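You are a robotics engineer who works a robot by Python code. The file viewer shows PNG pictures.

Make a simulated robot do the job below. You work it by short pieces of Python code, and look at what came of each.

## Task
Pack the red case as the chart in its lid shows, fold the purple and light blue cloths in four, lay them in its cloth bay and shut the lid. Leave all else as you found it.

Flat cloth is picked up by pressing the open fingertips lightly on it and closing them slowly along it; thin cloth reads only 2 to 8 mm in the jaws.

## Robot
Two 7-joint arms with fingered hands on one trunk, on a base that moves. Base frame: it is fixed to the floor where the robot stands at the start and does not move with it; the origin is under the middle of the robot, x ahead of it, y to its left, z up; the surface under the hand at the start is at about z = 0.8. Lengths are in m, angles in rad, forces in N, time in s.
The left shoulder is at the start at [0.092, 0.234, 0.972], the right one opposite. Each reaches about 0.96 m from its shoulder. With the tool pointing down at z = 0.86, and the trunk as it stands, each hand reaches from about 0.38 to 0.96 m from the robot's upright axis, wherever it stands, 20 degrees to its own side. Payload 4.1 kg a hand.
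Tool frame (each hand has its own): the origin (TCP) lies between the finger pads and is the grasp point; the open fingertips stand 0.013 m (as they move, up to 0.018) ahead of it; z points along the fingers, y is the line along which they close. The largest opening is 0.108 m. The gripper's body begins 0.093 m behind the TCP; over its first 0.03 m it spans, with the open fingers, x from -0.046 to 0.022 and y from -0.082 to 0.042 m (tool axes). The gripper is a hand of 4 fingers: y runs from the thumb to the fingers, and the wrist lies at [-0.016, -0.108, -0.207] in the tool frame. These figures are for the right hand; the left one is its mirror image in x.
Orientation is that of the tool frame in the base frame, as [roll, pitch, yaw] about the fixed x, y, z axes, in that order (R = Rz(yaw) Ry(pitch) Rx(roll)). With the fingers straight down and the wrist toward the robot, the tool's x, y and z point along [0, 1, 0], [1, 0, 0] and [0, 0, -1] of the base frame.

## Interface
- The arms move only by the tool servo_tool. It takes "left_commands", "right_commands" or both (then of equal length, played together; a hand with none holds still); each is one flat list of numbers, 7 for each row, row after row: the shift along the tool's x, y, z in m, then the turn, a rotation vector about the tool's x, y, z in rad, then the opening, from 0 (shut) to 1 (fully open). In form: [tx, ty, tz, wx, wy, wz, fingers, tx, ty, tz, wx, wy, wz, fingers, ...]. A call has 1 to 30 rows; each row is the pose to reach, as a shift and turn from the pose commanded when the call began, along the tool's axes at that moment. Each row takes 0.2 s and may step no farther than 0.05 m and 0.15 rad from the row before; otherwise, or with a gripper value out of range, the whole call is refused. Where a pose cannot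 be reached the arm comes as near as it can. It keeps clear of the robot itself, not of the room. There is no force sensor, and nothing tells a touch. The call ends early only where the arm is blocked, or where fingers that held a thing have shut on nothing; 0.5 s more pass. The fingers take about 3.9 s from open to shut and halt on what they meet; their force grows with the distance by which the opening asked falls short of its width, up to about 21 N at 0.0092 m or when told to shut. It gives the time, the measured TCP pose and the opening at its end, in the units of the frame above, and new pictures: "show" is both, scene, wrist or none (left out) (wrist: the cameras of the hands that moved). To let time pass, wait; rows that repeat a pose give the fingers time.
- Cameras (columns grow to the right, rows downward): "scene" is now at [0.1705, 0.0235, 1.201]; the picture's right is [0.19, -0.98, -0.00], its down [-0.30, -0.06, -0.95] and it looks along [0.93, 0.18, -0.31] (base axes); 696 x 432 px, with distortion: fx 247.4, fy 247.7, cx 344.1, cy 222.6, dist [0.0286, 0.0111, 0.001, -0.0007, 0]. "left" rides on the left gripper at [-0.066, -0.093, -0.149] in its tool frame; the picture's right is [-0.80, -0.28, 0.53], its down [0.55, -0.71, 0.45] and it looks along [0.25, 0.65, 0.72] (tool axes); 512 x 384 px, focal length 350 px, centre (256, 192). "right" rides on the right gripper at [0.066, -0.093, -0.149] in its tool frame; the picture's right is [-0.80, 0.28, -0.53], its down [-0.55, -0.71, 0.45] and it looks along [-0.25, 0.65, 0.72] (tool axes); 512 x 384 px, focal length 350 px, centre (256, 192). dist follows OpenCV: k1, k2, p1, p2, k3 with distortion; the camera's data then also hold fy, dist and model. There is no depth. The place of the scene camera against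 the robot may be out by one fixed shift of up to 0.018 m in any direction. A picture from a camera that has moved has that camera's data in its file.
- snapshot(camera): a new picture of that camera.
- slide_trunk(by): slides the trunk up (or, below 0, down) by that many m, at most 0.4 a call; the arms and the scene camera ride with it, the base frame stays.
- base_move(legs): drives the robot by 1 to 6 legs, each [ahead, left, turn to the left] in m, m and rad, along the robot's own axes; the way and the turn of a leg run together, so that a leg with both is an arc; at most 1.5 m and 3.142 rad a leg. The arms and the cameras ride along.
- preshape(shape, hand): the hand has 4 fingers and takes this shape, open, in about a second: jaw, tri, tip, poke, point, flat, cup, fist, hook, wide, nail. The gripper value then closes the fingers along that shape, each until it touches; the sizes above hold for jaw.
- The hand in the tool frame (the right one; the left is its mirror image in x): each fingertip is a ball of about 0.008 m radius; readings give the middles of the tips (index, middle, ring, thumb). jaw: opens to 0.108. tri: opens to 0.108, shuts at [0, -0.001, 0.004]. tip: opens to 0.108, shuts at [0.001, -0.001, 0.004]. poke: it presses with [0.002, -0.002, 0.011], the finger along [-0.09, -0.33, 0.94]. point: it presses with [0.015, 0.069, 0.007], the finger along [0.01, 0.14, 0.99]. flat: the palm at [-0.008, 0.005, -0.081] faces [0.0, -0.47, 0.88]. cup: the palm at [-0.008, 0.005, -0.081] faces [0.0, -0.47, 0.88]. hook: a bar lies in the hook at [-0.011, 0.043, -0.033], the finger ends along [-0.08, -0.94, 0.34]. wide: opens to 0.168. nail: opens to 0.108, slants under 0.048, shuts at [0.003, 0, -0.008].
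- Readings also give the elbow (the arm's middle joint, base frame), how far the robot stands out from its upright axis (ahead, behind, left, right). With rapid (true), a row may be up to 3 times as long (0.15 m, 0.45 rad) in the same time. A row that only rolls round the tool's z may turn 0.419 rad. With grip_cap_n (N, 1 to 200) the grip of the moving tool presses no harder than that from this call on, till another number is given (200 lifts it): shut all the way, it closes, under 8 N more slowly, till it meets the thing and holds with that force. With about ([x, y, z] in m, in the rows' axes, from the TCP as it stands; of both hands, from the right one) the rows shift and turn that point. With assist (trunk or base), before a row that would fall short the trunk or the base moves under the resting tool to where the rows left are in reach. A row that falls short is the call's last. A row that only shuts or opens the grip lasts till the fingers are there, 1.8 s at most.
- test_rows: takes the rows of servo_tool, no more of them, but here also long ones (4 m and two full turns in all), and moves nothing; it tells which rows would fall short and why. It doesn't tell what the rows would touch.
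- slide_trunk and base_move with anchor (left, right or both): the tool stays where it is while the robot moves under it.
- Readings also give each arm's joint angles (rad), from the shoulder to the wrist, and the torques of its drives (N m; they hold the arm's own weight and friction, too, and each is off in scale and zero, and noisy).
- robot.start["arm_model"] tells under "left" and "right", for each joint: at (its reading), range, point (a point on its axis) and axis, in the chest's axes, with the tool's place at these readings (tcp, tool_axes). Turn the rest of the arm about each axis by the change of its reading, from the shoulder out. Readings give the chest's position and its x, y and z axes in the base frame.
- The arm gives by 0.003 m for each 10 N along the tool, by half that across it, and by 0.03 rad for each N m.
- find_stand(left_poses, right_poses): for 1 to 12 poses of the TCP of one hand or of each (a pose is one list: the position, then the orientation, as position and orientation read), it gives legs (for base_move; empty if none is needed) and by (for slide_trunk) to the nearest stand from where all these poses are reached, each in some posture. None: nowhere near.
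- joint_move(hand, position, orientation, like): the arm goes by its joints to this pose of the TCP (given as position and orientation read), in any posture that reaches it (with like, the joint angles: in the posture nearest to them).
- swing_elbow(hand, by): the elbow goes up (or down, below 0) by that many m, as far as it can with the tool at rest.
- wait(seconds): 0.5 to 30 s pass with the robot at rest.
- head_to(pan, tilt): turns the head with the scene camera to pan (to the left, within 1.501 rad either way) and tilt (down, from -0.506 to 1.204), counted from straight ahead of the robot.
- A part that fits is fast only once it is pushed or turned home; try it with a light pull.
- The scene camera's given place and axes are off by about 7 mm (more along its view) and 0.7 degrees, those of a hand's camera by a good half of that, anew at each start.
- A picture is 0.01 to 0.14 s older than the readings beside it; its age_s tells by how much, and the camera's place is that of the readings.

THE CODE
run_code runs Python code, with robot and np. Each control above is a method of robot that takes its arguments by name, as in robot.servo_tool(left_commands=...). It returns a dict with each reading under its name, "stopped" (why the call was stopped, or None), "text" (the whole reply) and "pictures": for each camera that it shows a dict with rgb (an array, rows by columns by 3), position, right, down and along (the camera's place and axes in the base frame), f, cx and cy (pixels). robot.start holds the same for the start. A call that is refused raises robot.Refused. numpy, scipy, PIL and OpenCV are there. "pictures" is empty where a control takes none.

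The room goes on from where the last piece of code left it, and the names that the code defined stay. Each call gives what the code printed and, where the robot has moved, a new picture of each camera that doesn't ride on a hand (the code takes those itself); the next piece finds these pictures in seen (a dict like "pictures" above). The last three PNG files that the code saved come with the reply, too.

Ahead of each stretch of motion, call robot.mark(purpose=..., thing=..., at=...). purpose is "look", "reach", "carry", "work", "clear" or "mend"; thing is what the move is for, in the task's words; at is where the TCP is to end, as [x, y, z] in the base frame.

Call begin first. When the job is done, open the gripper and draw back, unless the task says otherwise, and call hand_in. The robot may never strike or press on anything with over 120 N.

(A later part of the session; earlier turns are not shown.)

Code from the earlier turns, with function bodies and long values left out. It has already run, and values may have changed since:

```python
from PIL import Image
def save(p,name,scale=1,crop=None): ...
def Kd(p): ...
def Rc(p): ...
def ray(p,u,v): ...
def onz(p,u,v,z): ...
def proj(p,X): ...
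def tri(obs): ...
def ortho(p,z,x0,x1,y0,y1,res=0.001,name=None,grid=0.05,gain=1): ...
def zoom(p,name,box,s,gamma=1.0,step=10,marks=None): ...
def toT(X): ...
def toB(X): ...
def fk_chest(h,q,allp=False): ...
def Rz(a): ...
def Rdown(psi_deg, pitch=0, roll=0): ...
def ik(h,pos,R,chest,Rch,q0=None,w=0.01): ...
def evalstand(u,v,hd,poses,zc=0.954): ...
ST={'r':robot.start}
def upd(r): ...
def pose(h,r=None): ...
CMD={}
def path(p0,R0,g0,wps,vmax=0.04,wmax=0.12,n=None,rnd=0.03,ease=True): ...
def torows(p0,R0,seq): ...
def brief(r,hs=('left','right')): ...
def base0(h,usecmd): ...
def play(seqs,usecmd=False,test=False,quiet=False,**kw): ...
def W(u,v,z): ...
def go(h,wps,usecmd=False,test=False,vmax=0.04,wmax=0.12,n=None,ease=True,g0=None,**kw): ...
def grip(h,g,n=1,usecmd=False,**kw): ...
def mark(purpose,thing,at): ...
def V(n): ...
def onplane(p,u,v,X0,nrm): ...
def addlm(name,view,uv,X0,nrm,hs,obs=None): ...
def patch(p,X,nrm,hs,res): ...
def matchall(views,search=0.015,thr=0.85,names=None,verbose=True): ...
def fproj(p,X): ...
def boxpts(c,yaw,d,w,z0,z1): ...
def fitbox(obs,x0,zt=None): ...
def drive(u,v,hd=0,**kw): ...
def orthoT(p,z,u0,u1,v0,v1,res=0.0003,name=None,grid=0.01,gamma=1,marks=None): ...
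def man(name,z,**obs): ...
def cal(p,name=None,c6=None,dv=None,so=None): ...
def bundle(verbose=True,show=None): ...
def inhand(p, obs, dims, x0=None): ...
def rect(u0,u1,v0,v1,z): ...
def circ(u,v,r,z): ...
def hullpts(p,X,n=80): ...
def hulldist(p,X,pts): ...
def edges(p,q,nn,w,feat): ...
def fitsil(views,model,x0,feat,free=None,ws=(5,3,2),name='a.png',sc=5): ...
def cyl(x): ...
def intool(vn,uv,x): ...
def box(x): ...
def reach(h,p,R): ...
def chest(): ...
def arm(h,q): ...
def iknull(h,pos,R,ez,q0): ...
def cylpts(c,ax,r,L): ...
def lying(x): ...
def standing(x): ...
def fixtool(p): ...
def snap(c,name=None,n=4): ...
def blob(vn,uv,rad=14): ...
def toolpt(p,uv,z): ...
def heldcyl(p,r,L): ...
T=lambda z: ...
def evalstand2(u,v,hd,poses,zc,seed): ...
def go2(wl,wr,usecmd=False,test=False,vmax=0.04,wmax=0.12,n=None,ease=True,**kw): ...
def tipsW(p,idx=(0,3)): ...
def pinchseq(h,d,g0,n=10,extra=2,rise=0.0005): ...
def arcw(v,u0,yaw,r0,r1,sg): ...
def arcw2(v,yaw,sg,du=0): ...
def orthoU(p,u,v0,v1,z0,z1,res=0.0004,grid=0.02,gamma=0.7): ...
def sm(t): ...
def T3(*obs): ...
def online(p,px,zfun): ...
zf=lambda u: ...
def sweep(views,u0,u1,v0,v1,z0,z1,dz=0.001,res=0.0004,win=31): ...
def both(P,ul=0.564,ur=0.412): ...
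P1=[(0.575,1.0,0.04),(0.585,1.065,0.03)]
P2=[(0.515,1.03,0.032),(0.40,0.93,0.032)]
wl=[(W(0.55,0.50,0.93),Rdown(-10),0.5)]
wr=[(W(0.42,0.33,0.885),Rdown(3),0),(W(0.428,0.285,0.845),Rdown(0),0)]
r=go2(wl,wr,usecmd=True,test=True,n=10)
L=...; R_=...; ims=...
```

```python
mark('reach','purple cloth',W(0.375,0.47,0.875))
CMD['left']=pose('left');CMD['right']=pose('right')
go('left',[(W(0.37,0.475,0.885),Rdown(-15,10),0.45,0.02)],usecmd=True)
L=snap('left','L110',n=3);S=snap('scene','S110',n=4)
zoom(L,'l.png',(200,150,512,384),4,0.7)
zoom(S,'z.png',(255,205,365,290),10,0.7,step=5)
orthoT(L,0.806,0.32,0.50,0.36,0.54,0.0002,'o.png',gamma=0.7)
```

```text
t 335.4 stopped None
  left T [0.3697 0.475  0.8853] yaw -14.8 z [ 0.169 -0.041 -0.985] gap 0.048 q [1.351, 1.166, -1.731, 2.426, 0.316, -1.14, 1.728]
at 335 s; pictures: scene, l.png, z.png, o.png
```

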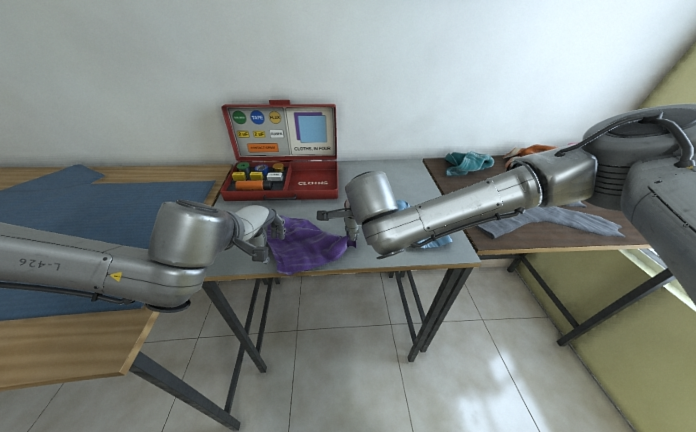

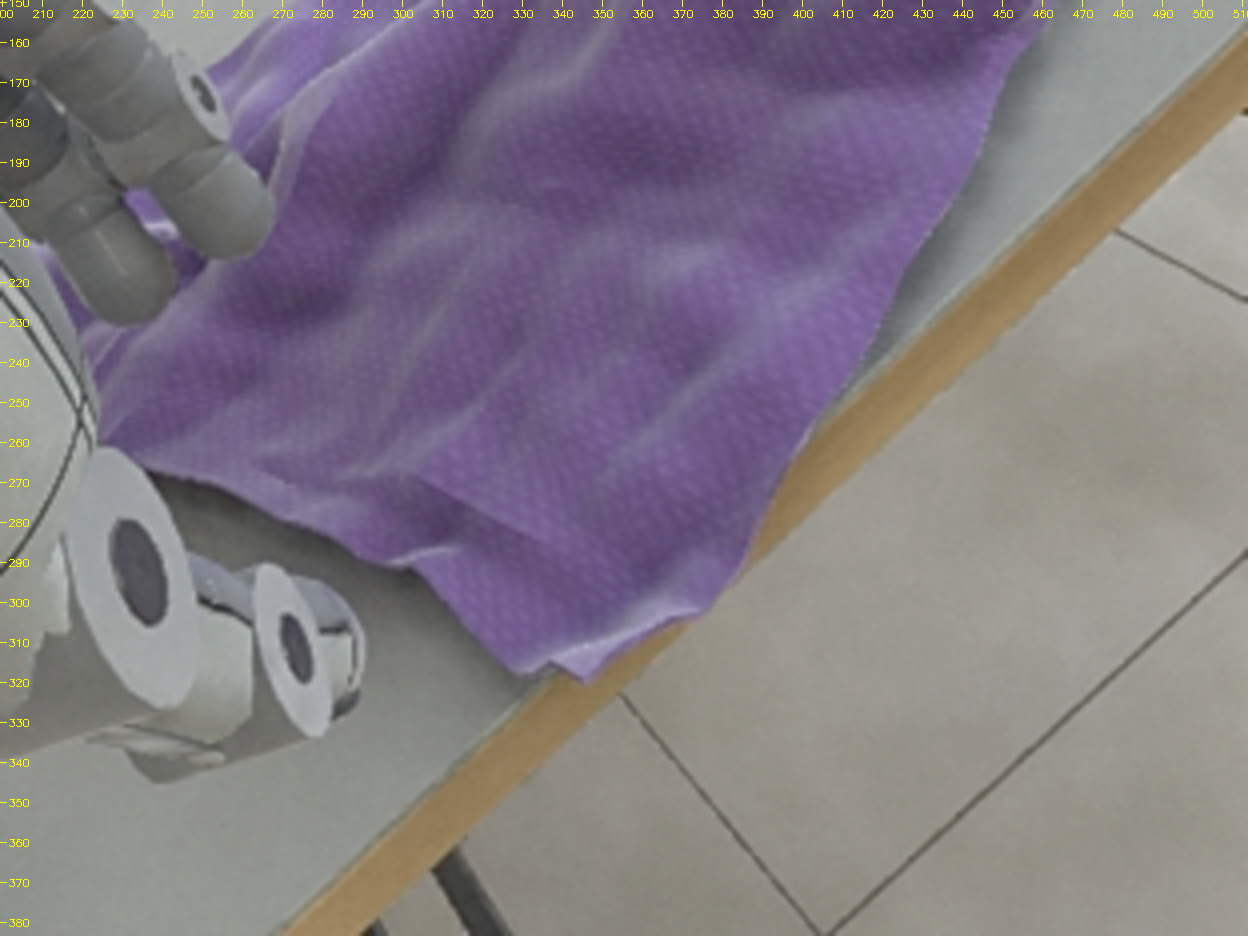

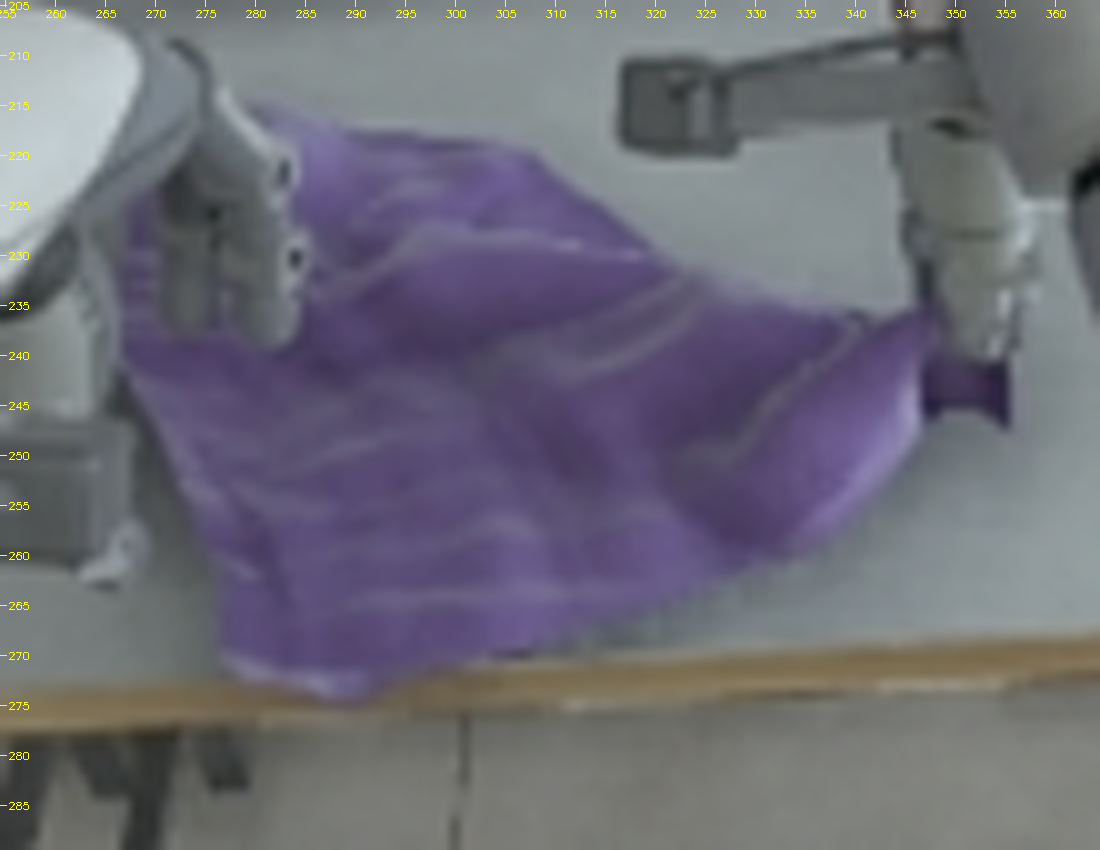

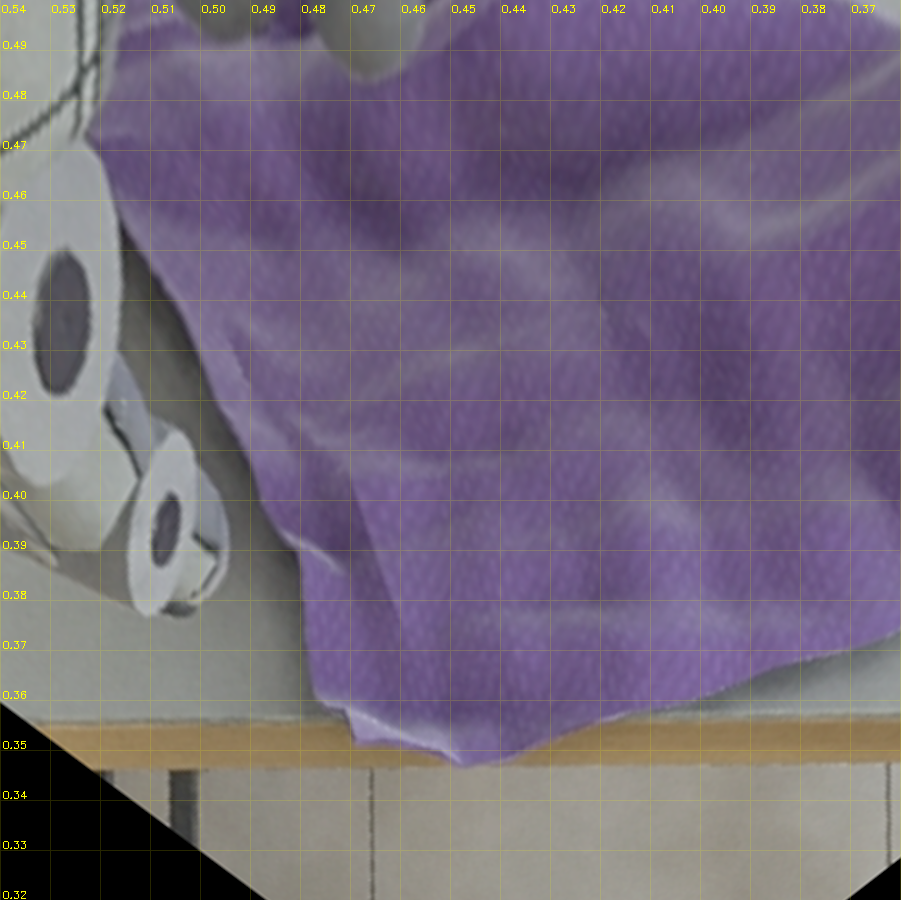

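```python
L109=V('L109');zoom(L109,'l.png',(420,310,512,384),10,0.7,step=5)
T3((L,346,320),(L109,502,381.5))
print(np.round(proj(L109,[onz(L,346,320,z) for z in (0.805,0.815,0.825,0.835)]),1),[np.round(toT(onz(L,346,320,z)),4) for z in (0.805,0.815,0.825,0.835)])
print(np.round(proj(L109,[onz(L,330,317,z) for z in (0.805,0.815,0.825)]),1))
```

```text
[0.3424 0.4665 0.8223] [[np.float64(0.4), np.float64(-0.6)], [np.float64(-0.4), np.float64(0.6)]]
[[484.6 370.7]
 [493.8 377.4]
 [504.1 384.8]
 [515.7 393.2]] [array([0.352 , 0.4689, 0.805 ]), array([0.3464, 0.4678, 0.815 ]), array([0.3408, 0.4666, 0.825 ]), array([0.3352, 0.4654, 0.835 ])]
[[462.9 364. ]
 [471.7 370.4]
 [481.5 377.6]]
at 335 s; pictures: l.png
```

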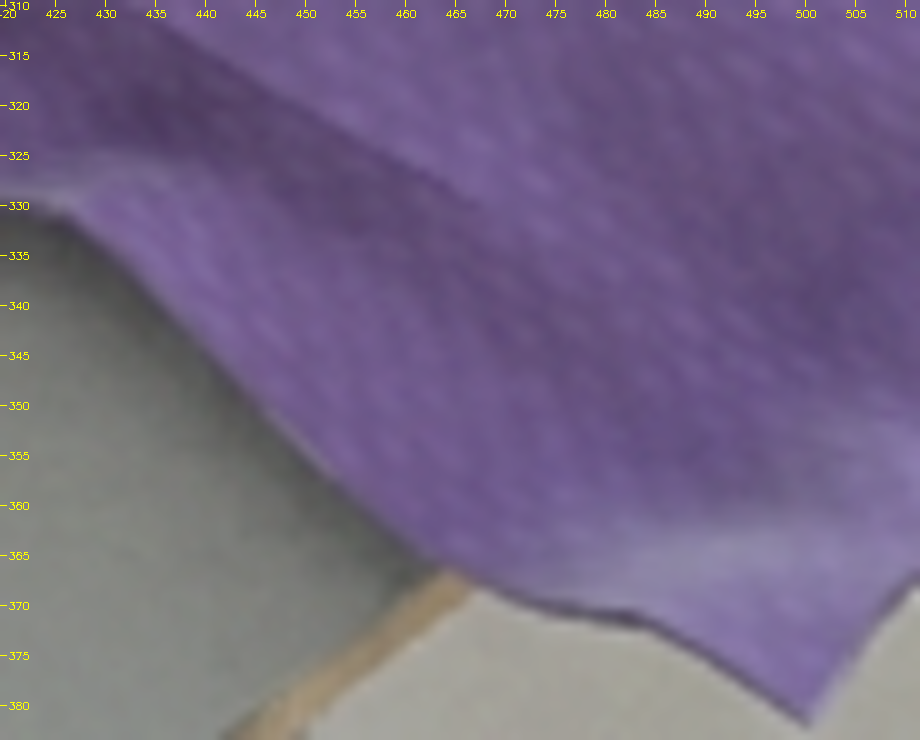

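```python
Rf=Rdown(-18,20);pf=W(0.3565,0.4595,0.8135)
mark('reach','purple cloth',pf)
wl=[(W(0.352,0.463,0.84),Rf,0.3,0.02),(pf,Rf,0.28,0.01)]
r=go('left',wl,usecmd=True,test=True)
if 'every row' in r['text']:
    go('left',wl,usecmd=True)
    L1=snap('left','L111',n=1)
    play({'left':pinchseq('left',[0,0,0],0.28,6,2,rise=0)},usecmd=True,grip_cap_n=8)
    L=snap('left','L112',n=1)
    c=lambda p,x0:p['rgb'][150:,x0:x0+250]
    Image.fromarray(((np.hstack([c(L1,170),c(L,170)])/255)**0.7*255).astype(np.uint8)).resize((1750,819),Image.LANCZOS).save('p.png')
```

```text
7 rows: every row is in reach
left fingertips at the last pose, as now bent (base frame): [[0.534, 0.24, 0.821], [0.546, 0.253, 0.821], [0.515, 0.306, 0.868], [0.497, 0.29, 0.799]]
t 337.2 stopped None
  left T [0.3567 0.4594 0.8138] yaw -17.9 z [ 0.326 -0.108 -0.939] gap 0.0298 q [1.086, 1.072, -1.773, 2.327, -0.187, -1.152, 1.833]
t 340.7 stopped None
  left T [0.3567 0.4594 0.8139] yaw -17.9 z [ 0.326 -0.108 -0.939] gap 0.0074 q [1.087, 1.072, -1.773, 2.327, -0.187, -1.152, 1.833]
at 341 s; pictures: scene, p.png
```

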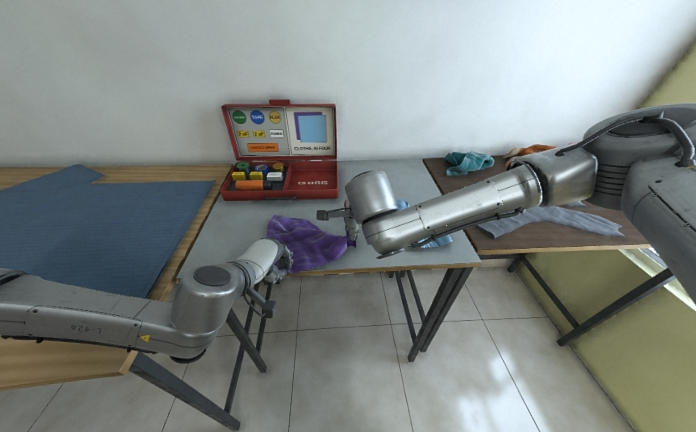

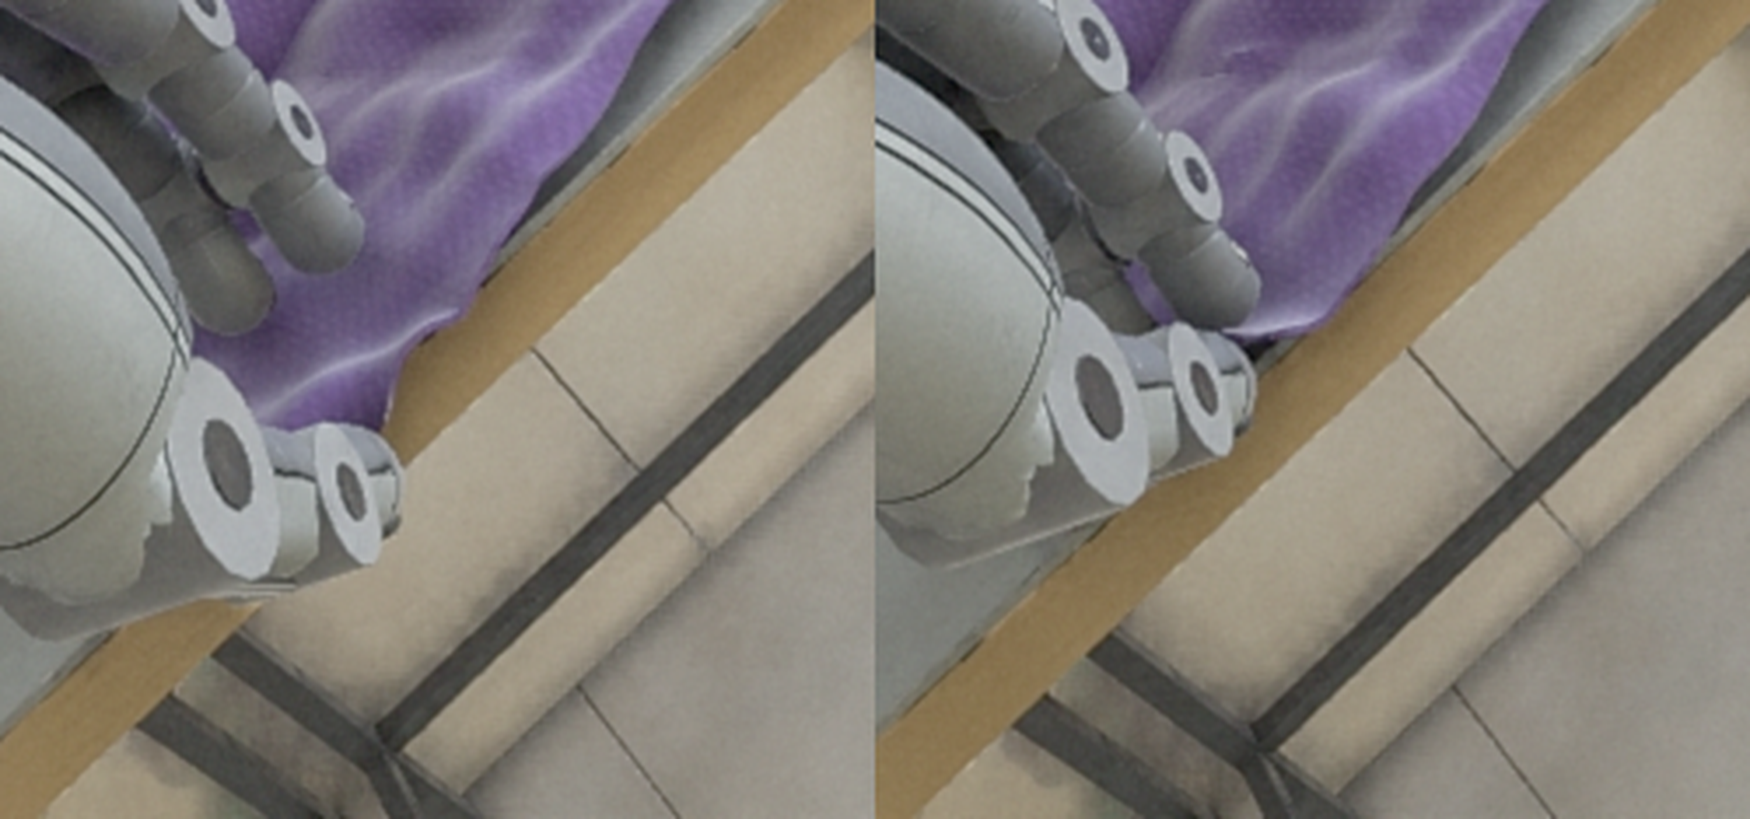

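```python
mark('carry','purple cloth',W(0.37,0.47,0.85))
go('left',[(W(0.3565,0.46,0.828),Rf,0,0.008),(W(0.365,0.472,0.85),Rdown(-10,5),0,0.014)],usecmd=True)
L=snap('left','L113',n=1);S=snap('scene','S113',n=3)
zoom(L,'l.png',(190,170,400,340),6,0.7)
zoom(S,'z.png',(235,205,365,290),9,0.7,step=5)
print(ST['r']['left_fingertips'],ST['r']['right_fingertips'],ST['r']['right_finger_gap'])
```

```text
t 342.4 stopped None
  left T [0.3643 0.4719 0.8506] yaw -9.8 z [ 0.082 -0.014 -0.997] gap 0.0074 q [1.323, 1.091, -1.733, 2.389, 0.393, -1.215, 1.775]
[[-0.0086, 0.0083, 0.0034], [0.0095, 0.007, 0.0028], [0.0269, -0.0045, -0.0715], [-0.0021, -0.0053, 0.0006]] [[0.0104, 0.0087, 0.004], [-0.0083, 0.008, 0.0023], [-0.0269, -0.0055, -0.0711], [0.0026, -0.0061, 0.002]] 0.004
at 342 s; pictures: scene, l.png, z.png
```

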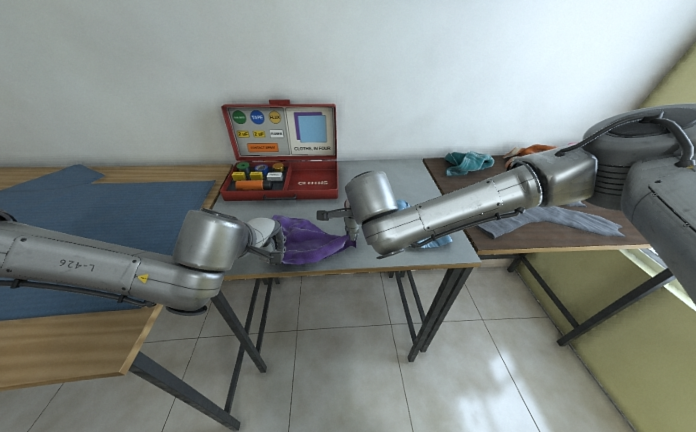

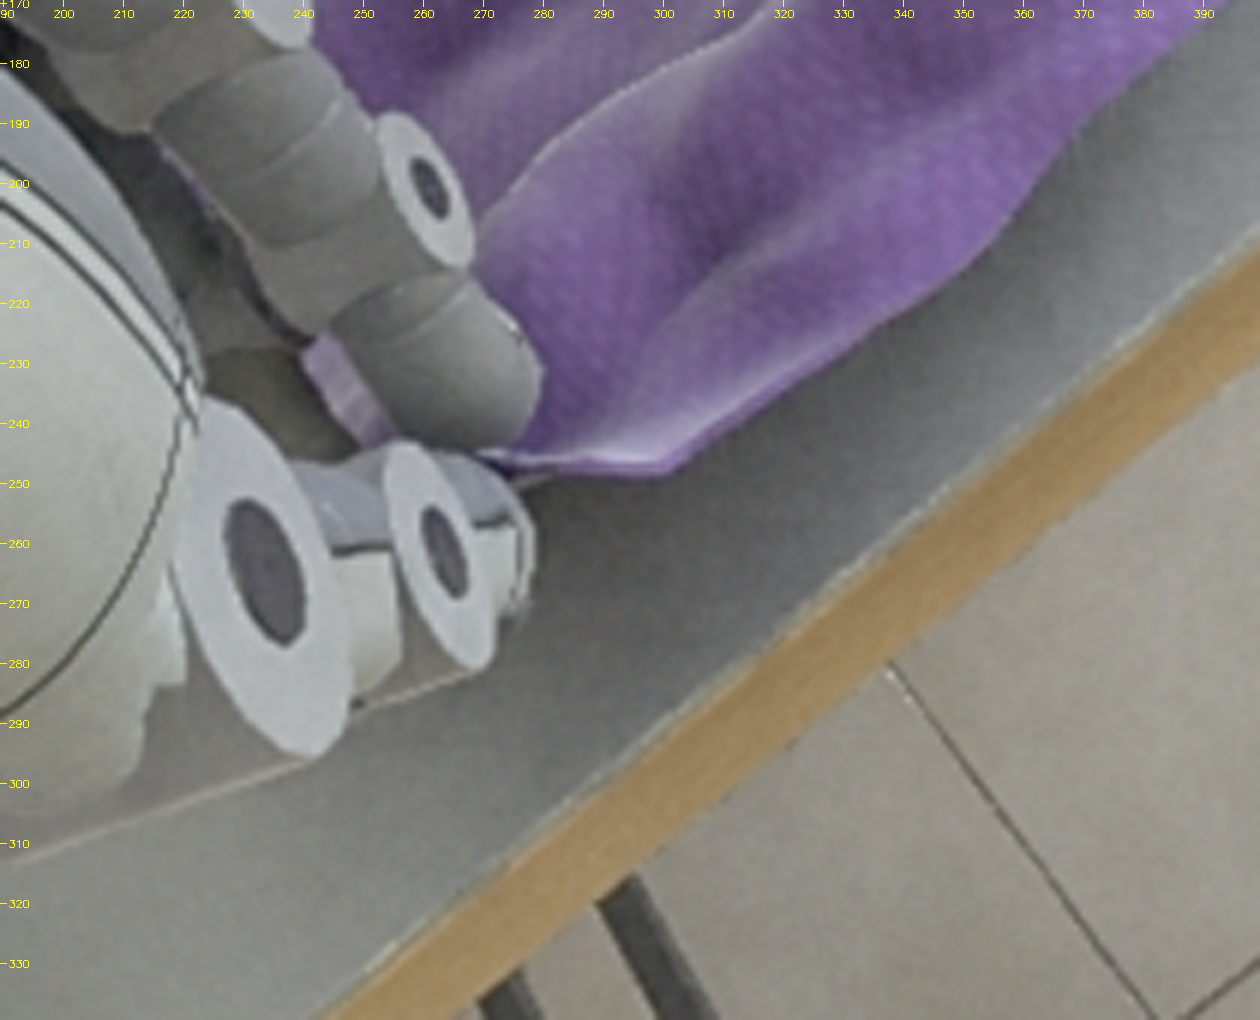

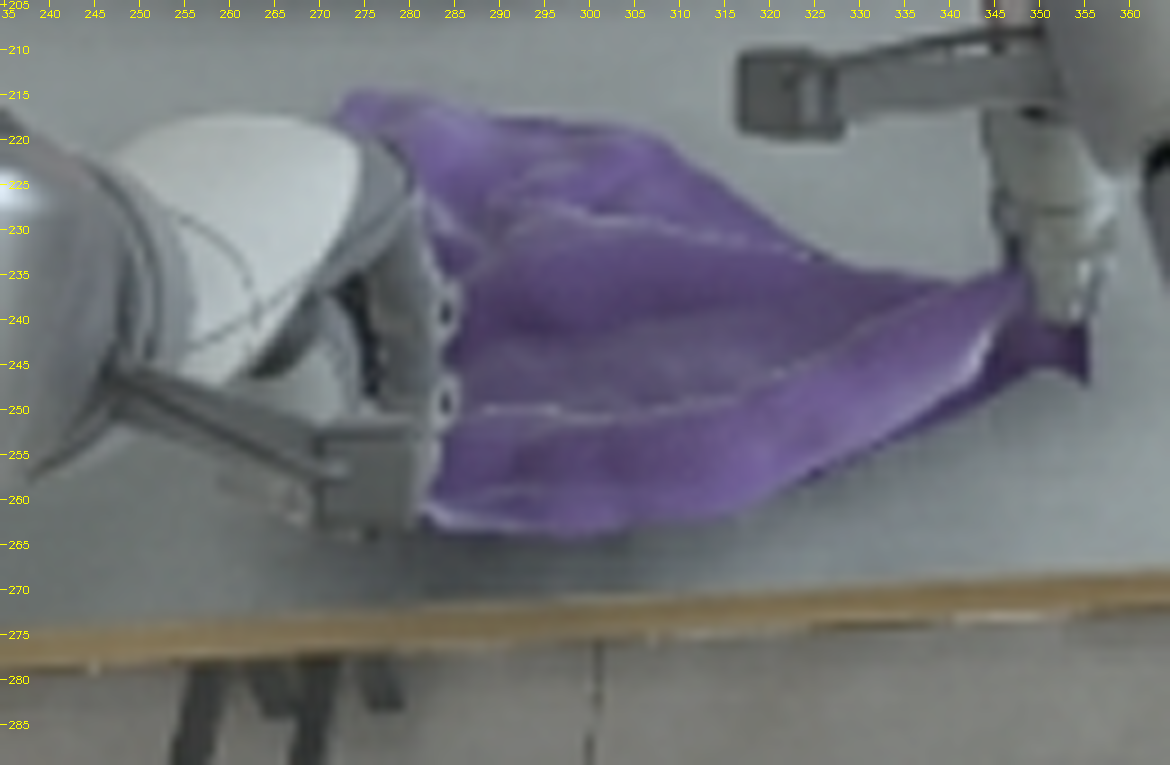

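```python
L2=snap('left','L114',n=3)
zoom(L2,'l.png',(220,200,330,290),10,0.7)
zoom(V('L113'),'l0.png',(220,200,330,290),10,0.7)
r=robot.snapshot(camera='right');print(r['text'][:300])
Image.fromarray(np.hstack([np.array(Image.open('l0.png')),np.array(Image.open('l.png'))])).save('p.png')
R_=snap('right','R114',n=3);zoom(R_,'r.png',(130,190,300,340),6,0.6)
```

```text
taken
at 342 s; pictures: l.png, l0.png, r.png
```

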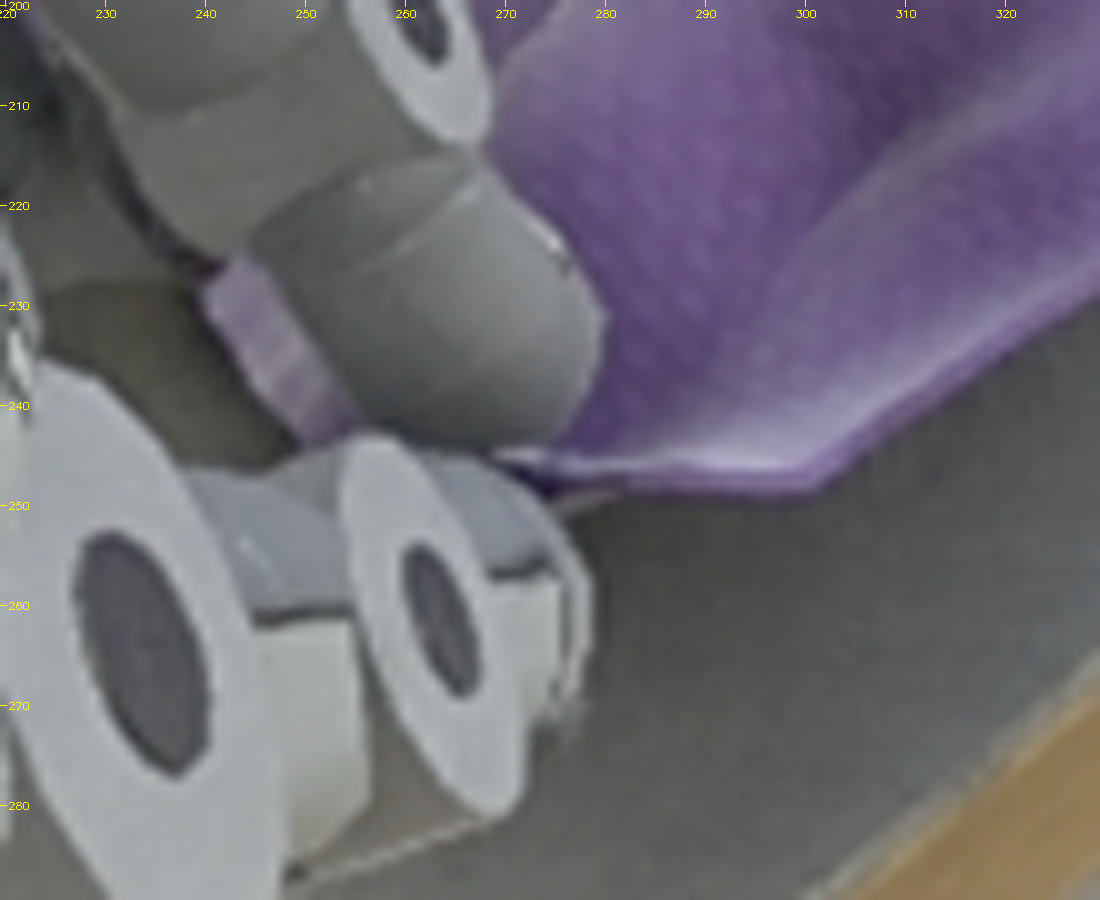

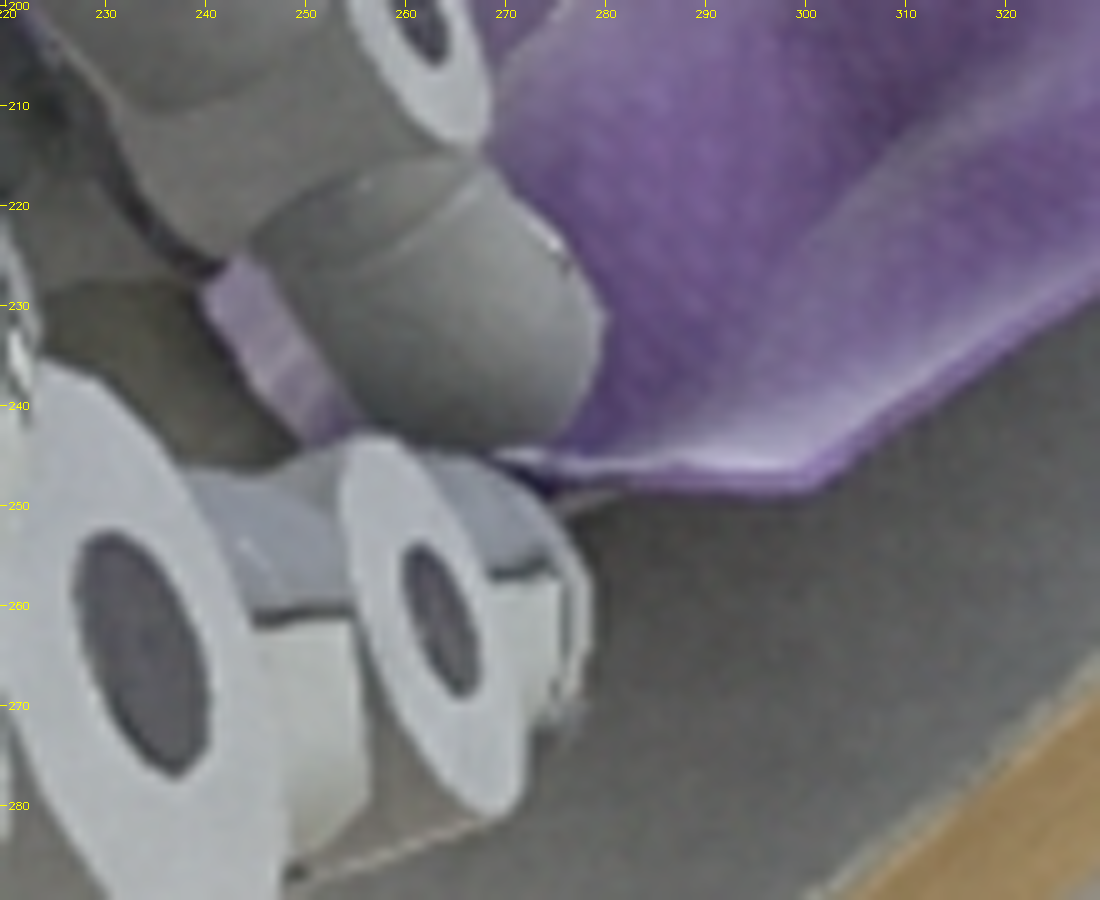

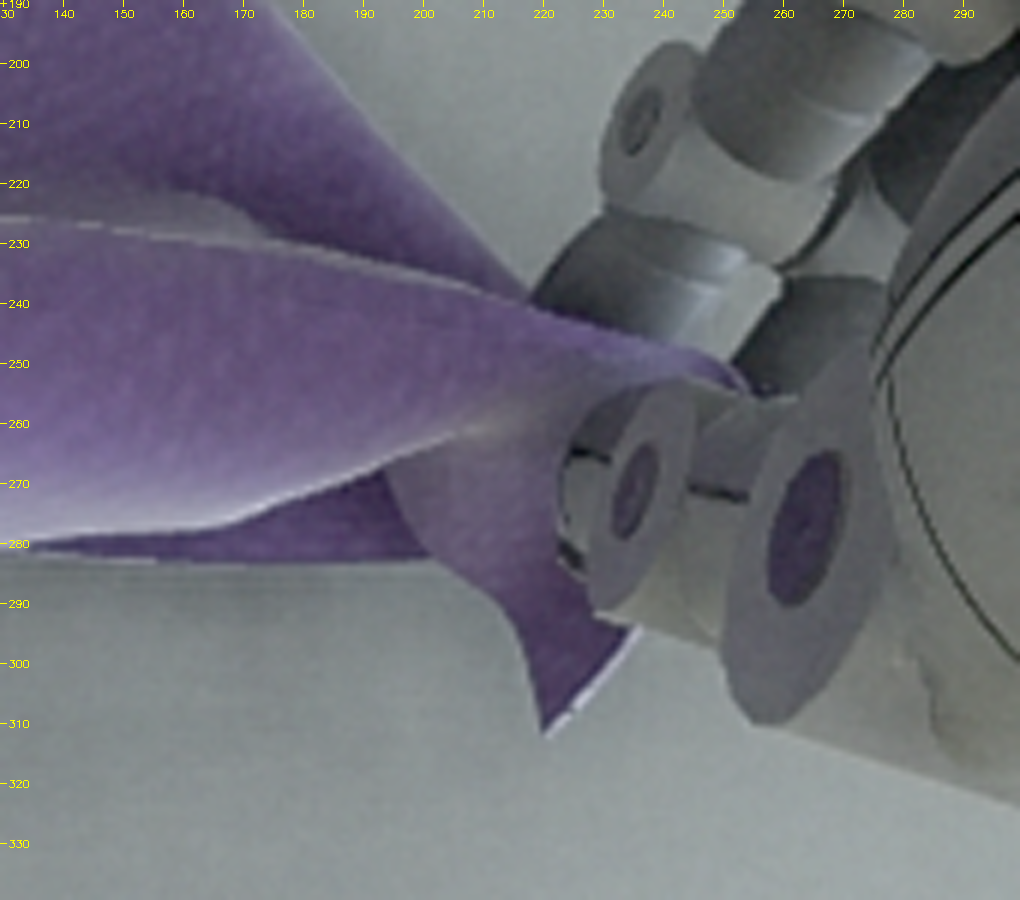

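```python
mark('carry','purple cloth',W(0.325,0.395,0.98))
RL=Rdown(0);RR_=Rdown(0)
wl=[(W(0.375,0.495,0.95),RL,0,0.035),(W(0.35,0.50,1.02),RL,0,0.035),(W(0.322,0.50,0.995),RL,0,0.02)]
wr=[(W(0.39,0.29,0.935),RR_,0,0.035),(W(0.35,0.29,1.003),RR_,0,0.035),(W(0.322,0.29,0.978),RR_,0,0.02)]
r=go2(wl,wr,usecmd=True,test=True)
if 'every row' in r['text']:
    go2(wl,wr,usecmd=True)
    L=snap('left','L115',n=1);R_=snap('right','R115',n=1);S=snap('scene','S115',n=1)
    Image.fromarray(((np.hstack([L['rgb'],R_['rgb']])/255)**0.65*255).astype(np.uint8)).resize((1792,672),Image.LANCZOS).save('p.png')
    zoom(S,'z.png',(210,160,410,330),5,0.7)
```

```text
9 rows: left hand would fall short: row 8, 9 (row 8: joint 4, 6 at its end (1 is at the shoulder); short by 0.013 m and 0.0 rad; another posture of the arm reaches the last pose; with assist the robot looks for a place from which the rows are in reach)
left fingertips at the last pose, as now bent (base frame): [[0.506, 0.307, 0.992], [0.513, 0.325, 0.992], [0.51, 0.345, 1.066], [0.496, 0.32, 0.994]]
right fingertips at the last pose, as now bent (base frame): [[0.426, 0.134, 0.974], [0.417, 0.117, 0.975], [0.398, 0.106, 1.049], [0.409, 0.133, 0.976]]
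at 342 s; pictures: scene
```

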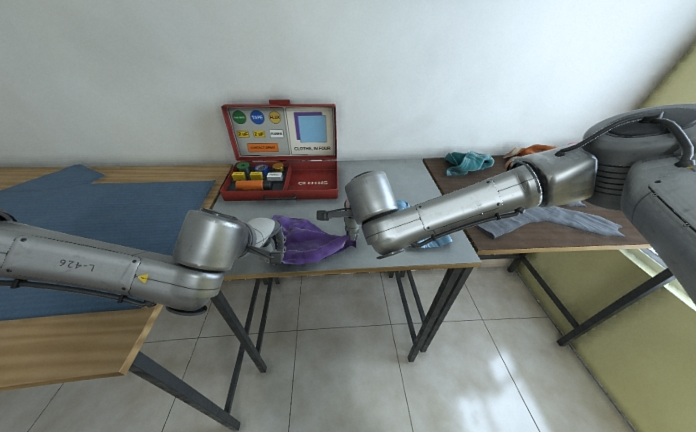

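```python
RL=Rdown(-5,-10);RR_=Rdown(3,-10)
wl=[(W(0.375,0.49,0.95),Rdown(-6,-5),0,0.035),(W(0.355,0.495,1.02),RL,0,0.035),(W(0.328,0.495,0.995),RL,0,0.02)]
wr=[(W(0.39,0.285,0.935),Rdown(2,-5),0,0.035),(W(0.355,0.285,1.003),RR_,0,0.035),(W(0.328,0.285,0.978),RR_,0,0.02)]
r=go2(wl,wr,usecmd=True,test=True)
if 'every row' in r['text']:
    go2(wl,wr,usecmd=True)
    L=snap('left','L115',n=1);R_=snap('right','R115',n=1);S=snap('scene','S115',n=1)
    Image.fromarray(((np.hstack([L['rgb'],R_['rgb']])/255)**0.65*255).astype(np.uint8)).resize((1792,672),Image.LANCZOS).save('p.png')
    zoom(S,'z.png',(210,160,410,330),5,0.7)
```

```text
9 rows: every row is in reach
left fingertips at the last pose, as now bent (base frame): [[0.508, 0.3, 0.991], [0.516, 0.317, 0.991], [0.526, 0.331, 1.066], [0.499, 0.313, 0.995]]
right fingertips at the last pose, as now bent (base frame): [[0.429, 0.128, 0.972], [0.421, 0.11, 0.973], [0.414, 0.094, 1.048], [0.412, 0.126, 0.977]]
t 344.7 stopped None
  left T [0.3279 0.4948 0.9948] yaw -4.9 z [-0.175  0.013 -0.984] gap 0.0074 q [1.728, 1.262, -1.566, 2.473, 1.255, -1.251, 1.581]
  right T [0.3278 0.2852 0.9785] yaw 3.0 z [-0.173 -0.011 -0.985] gap 0.0034 q [1.698, 0.923, -1.482, 2.374, 1.225, -1.405, 1.808]
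at 345 s; pictures: scene, p.png, z.png
```

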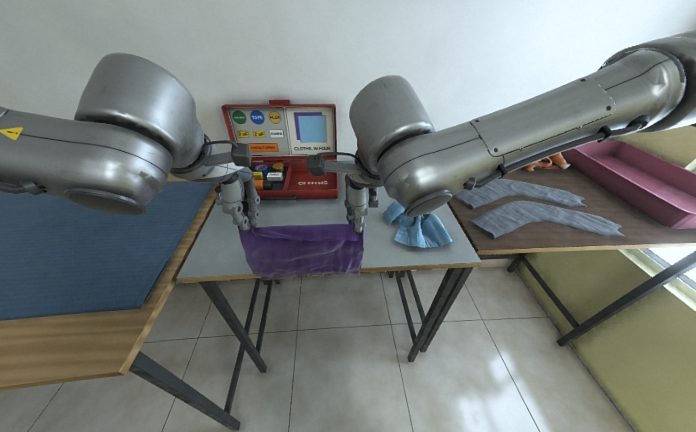

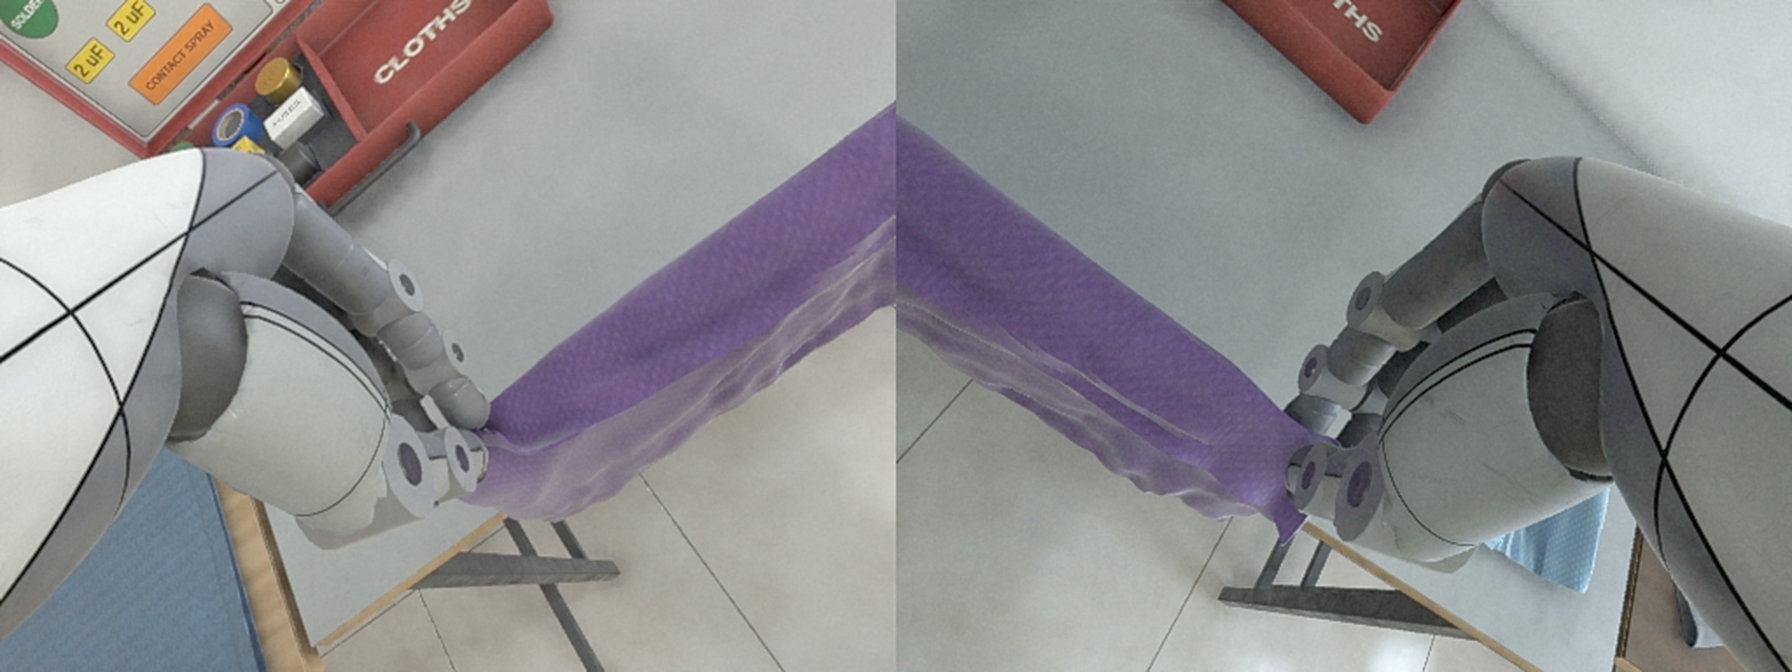

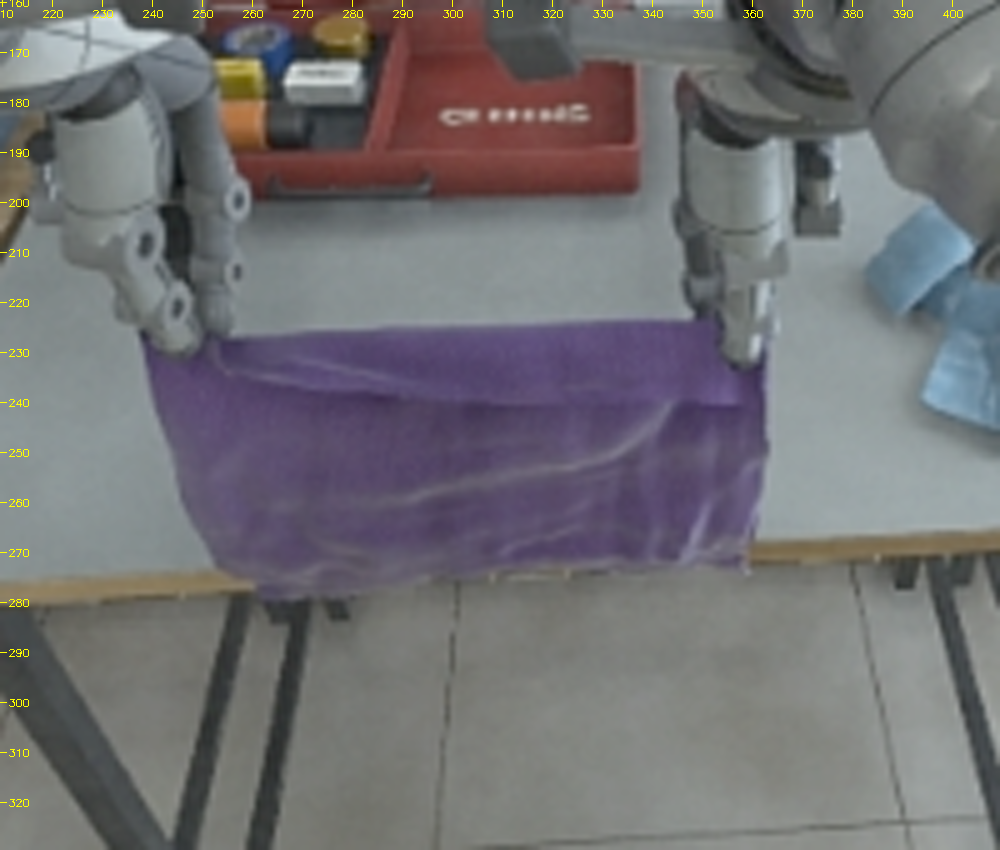

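```python
RL=Rdown(-5,-22);RR_=Rdown(3,-22)
wl=[(W(0.305,0.49,1.03),RL,0,0.02),(W(0.30,0.49,0.972),RL,0,0.02)]
wr=[(W(0.305,0.28,1.013),RR_,0,0.02),(W(0.30,0.28,0.955),RR_,0,0.02)]
r=go2(wl,wr,usecmd=True,test=True)
if 'every row' in r['text']:
    go2(wl,wr,usecmd=True)
    L=snap('left','L116',n=1);R_=snap('right','R116',n=1);S=snap('scene','S116',n=1)
    Image.fromarray(((np.hstack([L['rgb'],R_['rgb']])/255)**0.65*255).astype(np.uint8)).resize((1792,672),Image.LANCZOS).save('p.png')
    zoom(S,'z.png',(210,180,410,350),5,0.7)
```

```text
7 rows: every row is in reach
left fingertips at the last pose, as now bent (base frame): [[0.48, 0.308, 0.966], [0.488, 0.325, 0.967], [0.511, 0.331, 1.04], [0.472, 0.32, 0.973]]
right fingertips at the last pose, as now bent (base frame): [[0.4, 0.135, 0.948], [0.392, 0.118, 0.949], [0.4, 0.095, 1.022], [0.385, 0.133, 0.955]]
t 346.7 stopped None
  left T [0.2997 0.4901 0.9724] yaw -4.9 z [-0.373  0.03  -0.927] gap 0.0077 q [1.744, 1.215, -1.578, 2.423, 1.48, -1.25, 1.513]
  right T [0.2993 0.2803 0.9546] yaw 2.8 z [-0.371 -0.02  -0.928] gap 0.0034 q [1.681, 0.918, -1.473, 2.335, 1.426, -1.365, 1.737]
at 347 s; pictures: scene, p.png, z.png
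```

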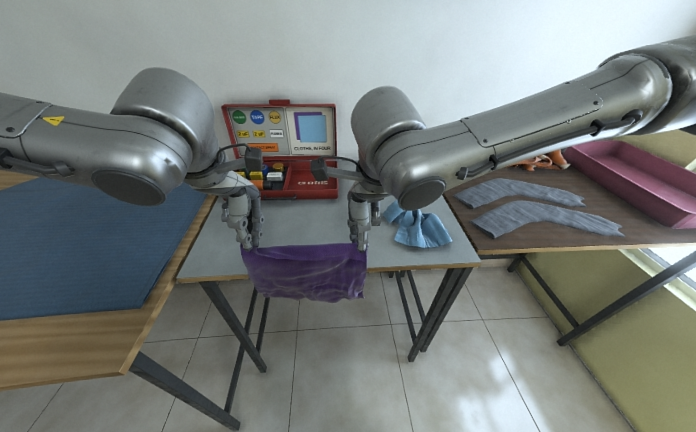

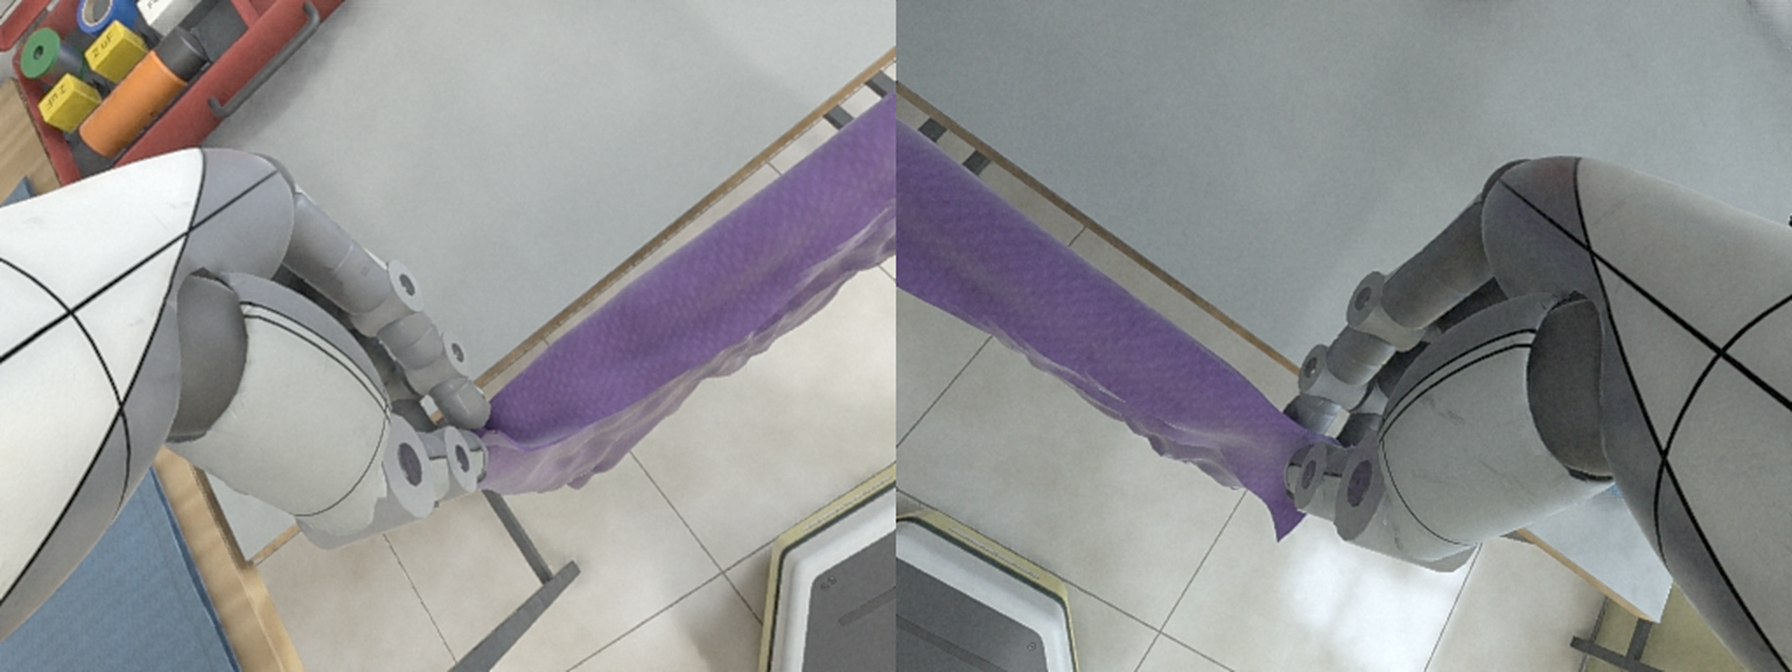

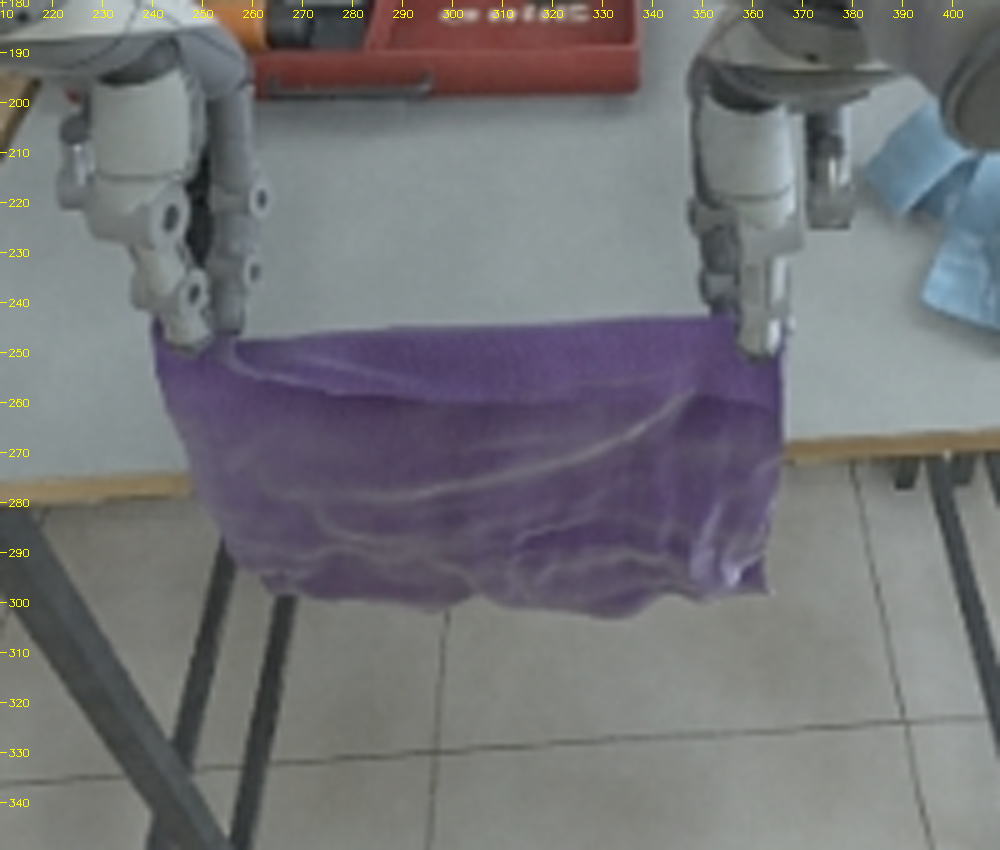

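```python
mark('work','purple cloth',W(0.45,0.385,0.87))
RL=Rdown(-3,0);RR_=Rdown(2,0)
wl=[(W(0.42,0.49,0.93),Rdown(-4,-8),0,0.035),(W(0.578,0.49,0.915),RL,0,0.03)]
wr=[(W(0.42,0.28,0.915),Rdown(2,-8),0,0.035),(W(0.572,0.28,0.898),RR_,0,0.03)]
r=go2(wl,wr,usecmd=True,test=True)
if 'every row' in r['text']:
    go2(wl,wr,usecmd=True)
    L=snap('left','L117',n=1);R_=snap('right','R117',n=1);S=snap('scene','S117',n=2)
    Image.fromarray(((np.hstack([L['rgb'],R_['rgb']])/255)**0.65*255).astype(np.uint8)).resize((1792,672),Image.LANCZOS).save('p.png')
    zoom(S,'z.png',(230,160,400,300),6,0.7)
    orthoT(S,0.805,0.33,0.60,0.23,0.54,0.0004,'o.png',gamma=0.7,grid=0.02)
```

```text
11 rows: every row is in reach
left fingertips at the last pose, as now bent (base frame): [[0.734, 0.19, 0.913], [0.741, 0.208, 0.913], [0.739, 0.228, 0.987], [0.724, 0.203, 0.915]]
right fingertips at the last pose, as now bent (base frame): [[0.648, 0.021, 0.894], [0.641, 0.003, 0.895], [0.622, -0.008, 0.969], [0.632, 0.019, 0.896]]
t 349.9 stopped None
  left T [0.5782 0.4901 0.9153] yaw -3.2 z [-0.003  0.002 -1.   ] gap 0.0025 q [1.557, 0.916, -1.66, 1.707, 1.012, -0.953, 1.34]
  right T [0.5722 0.2797 0.898 ] yaw 2.0 z [-0.     0.002 -1.   ] gap 0.0034 q [1.539, 0.7, -1.604, 1.632, 0.953, -1.072, 1.459]
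at 350 s; pictures: scene, p.png, z.png, o.png
```

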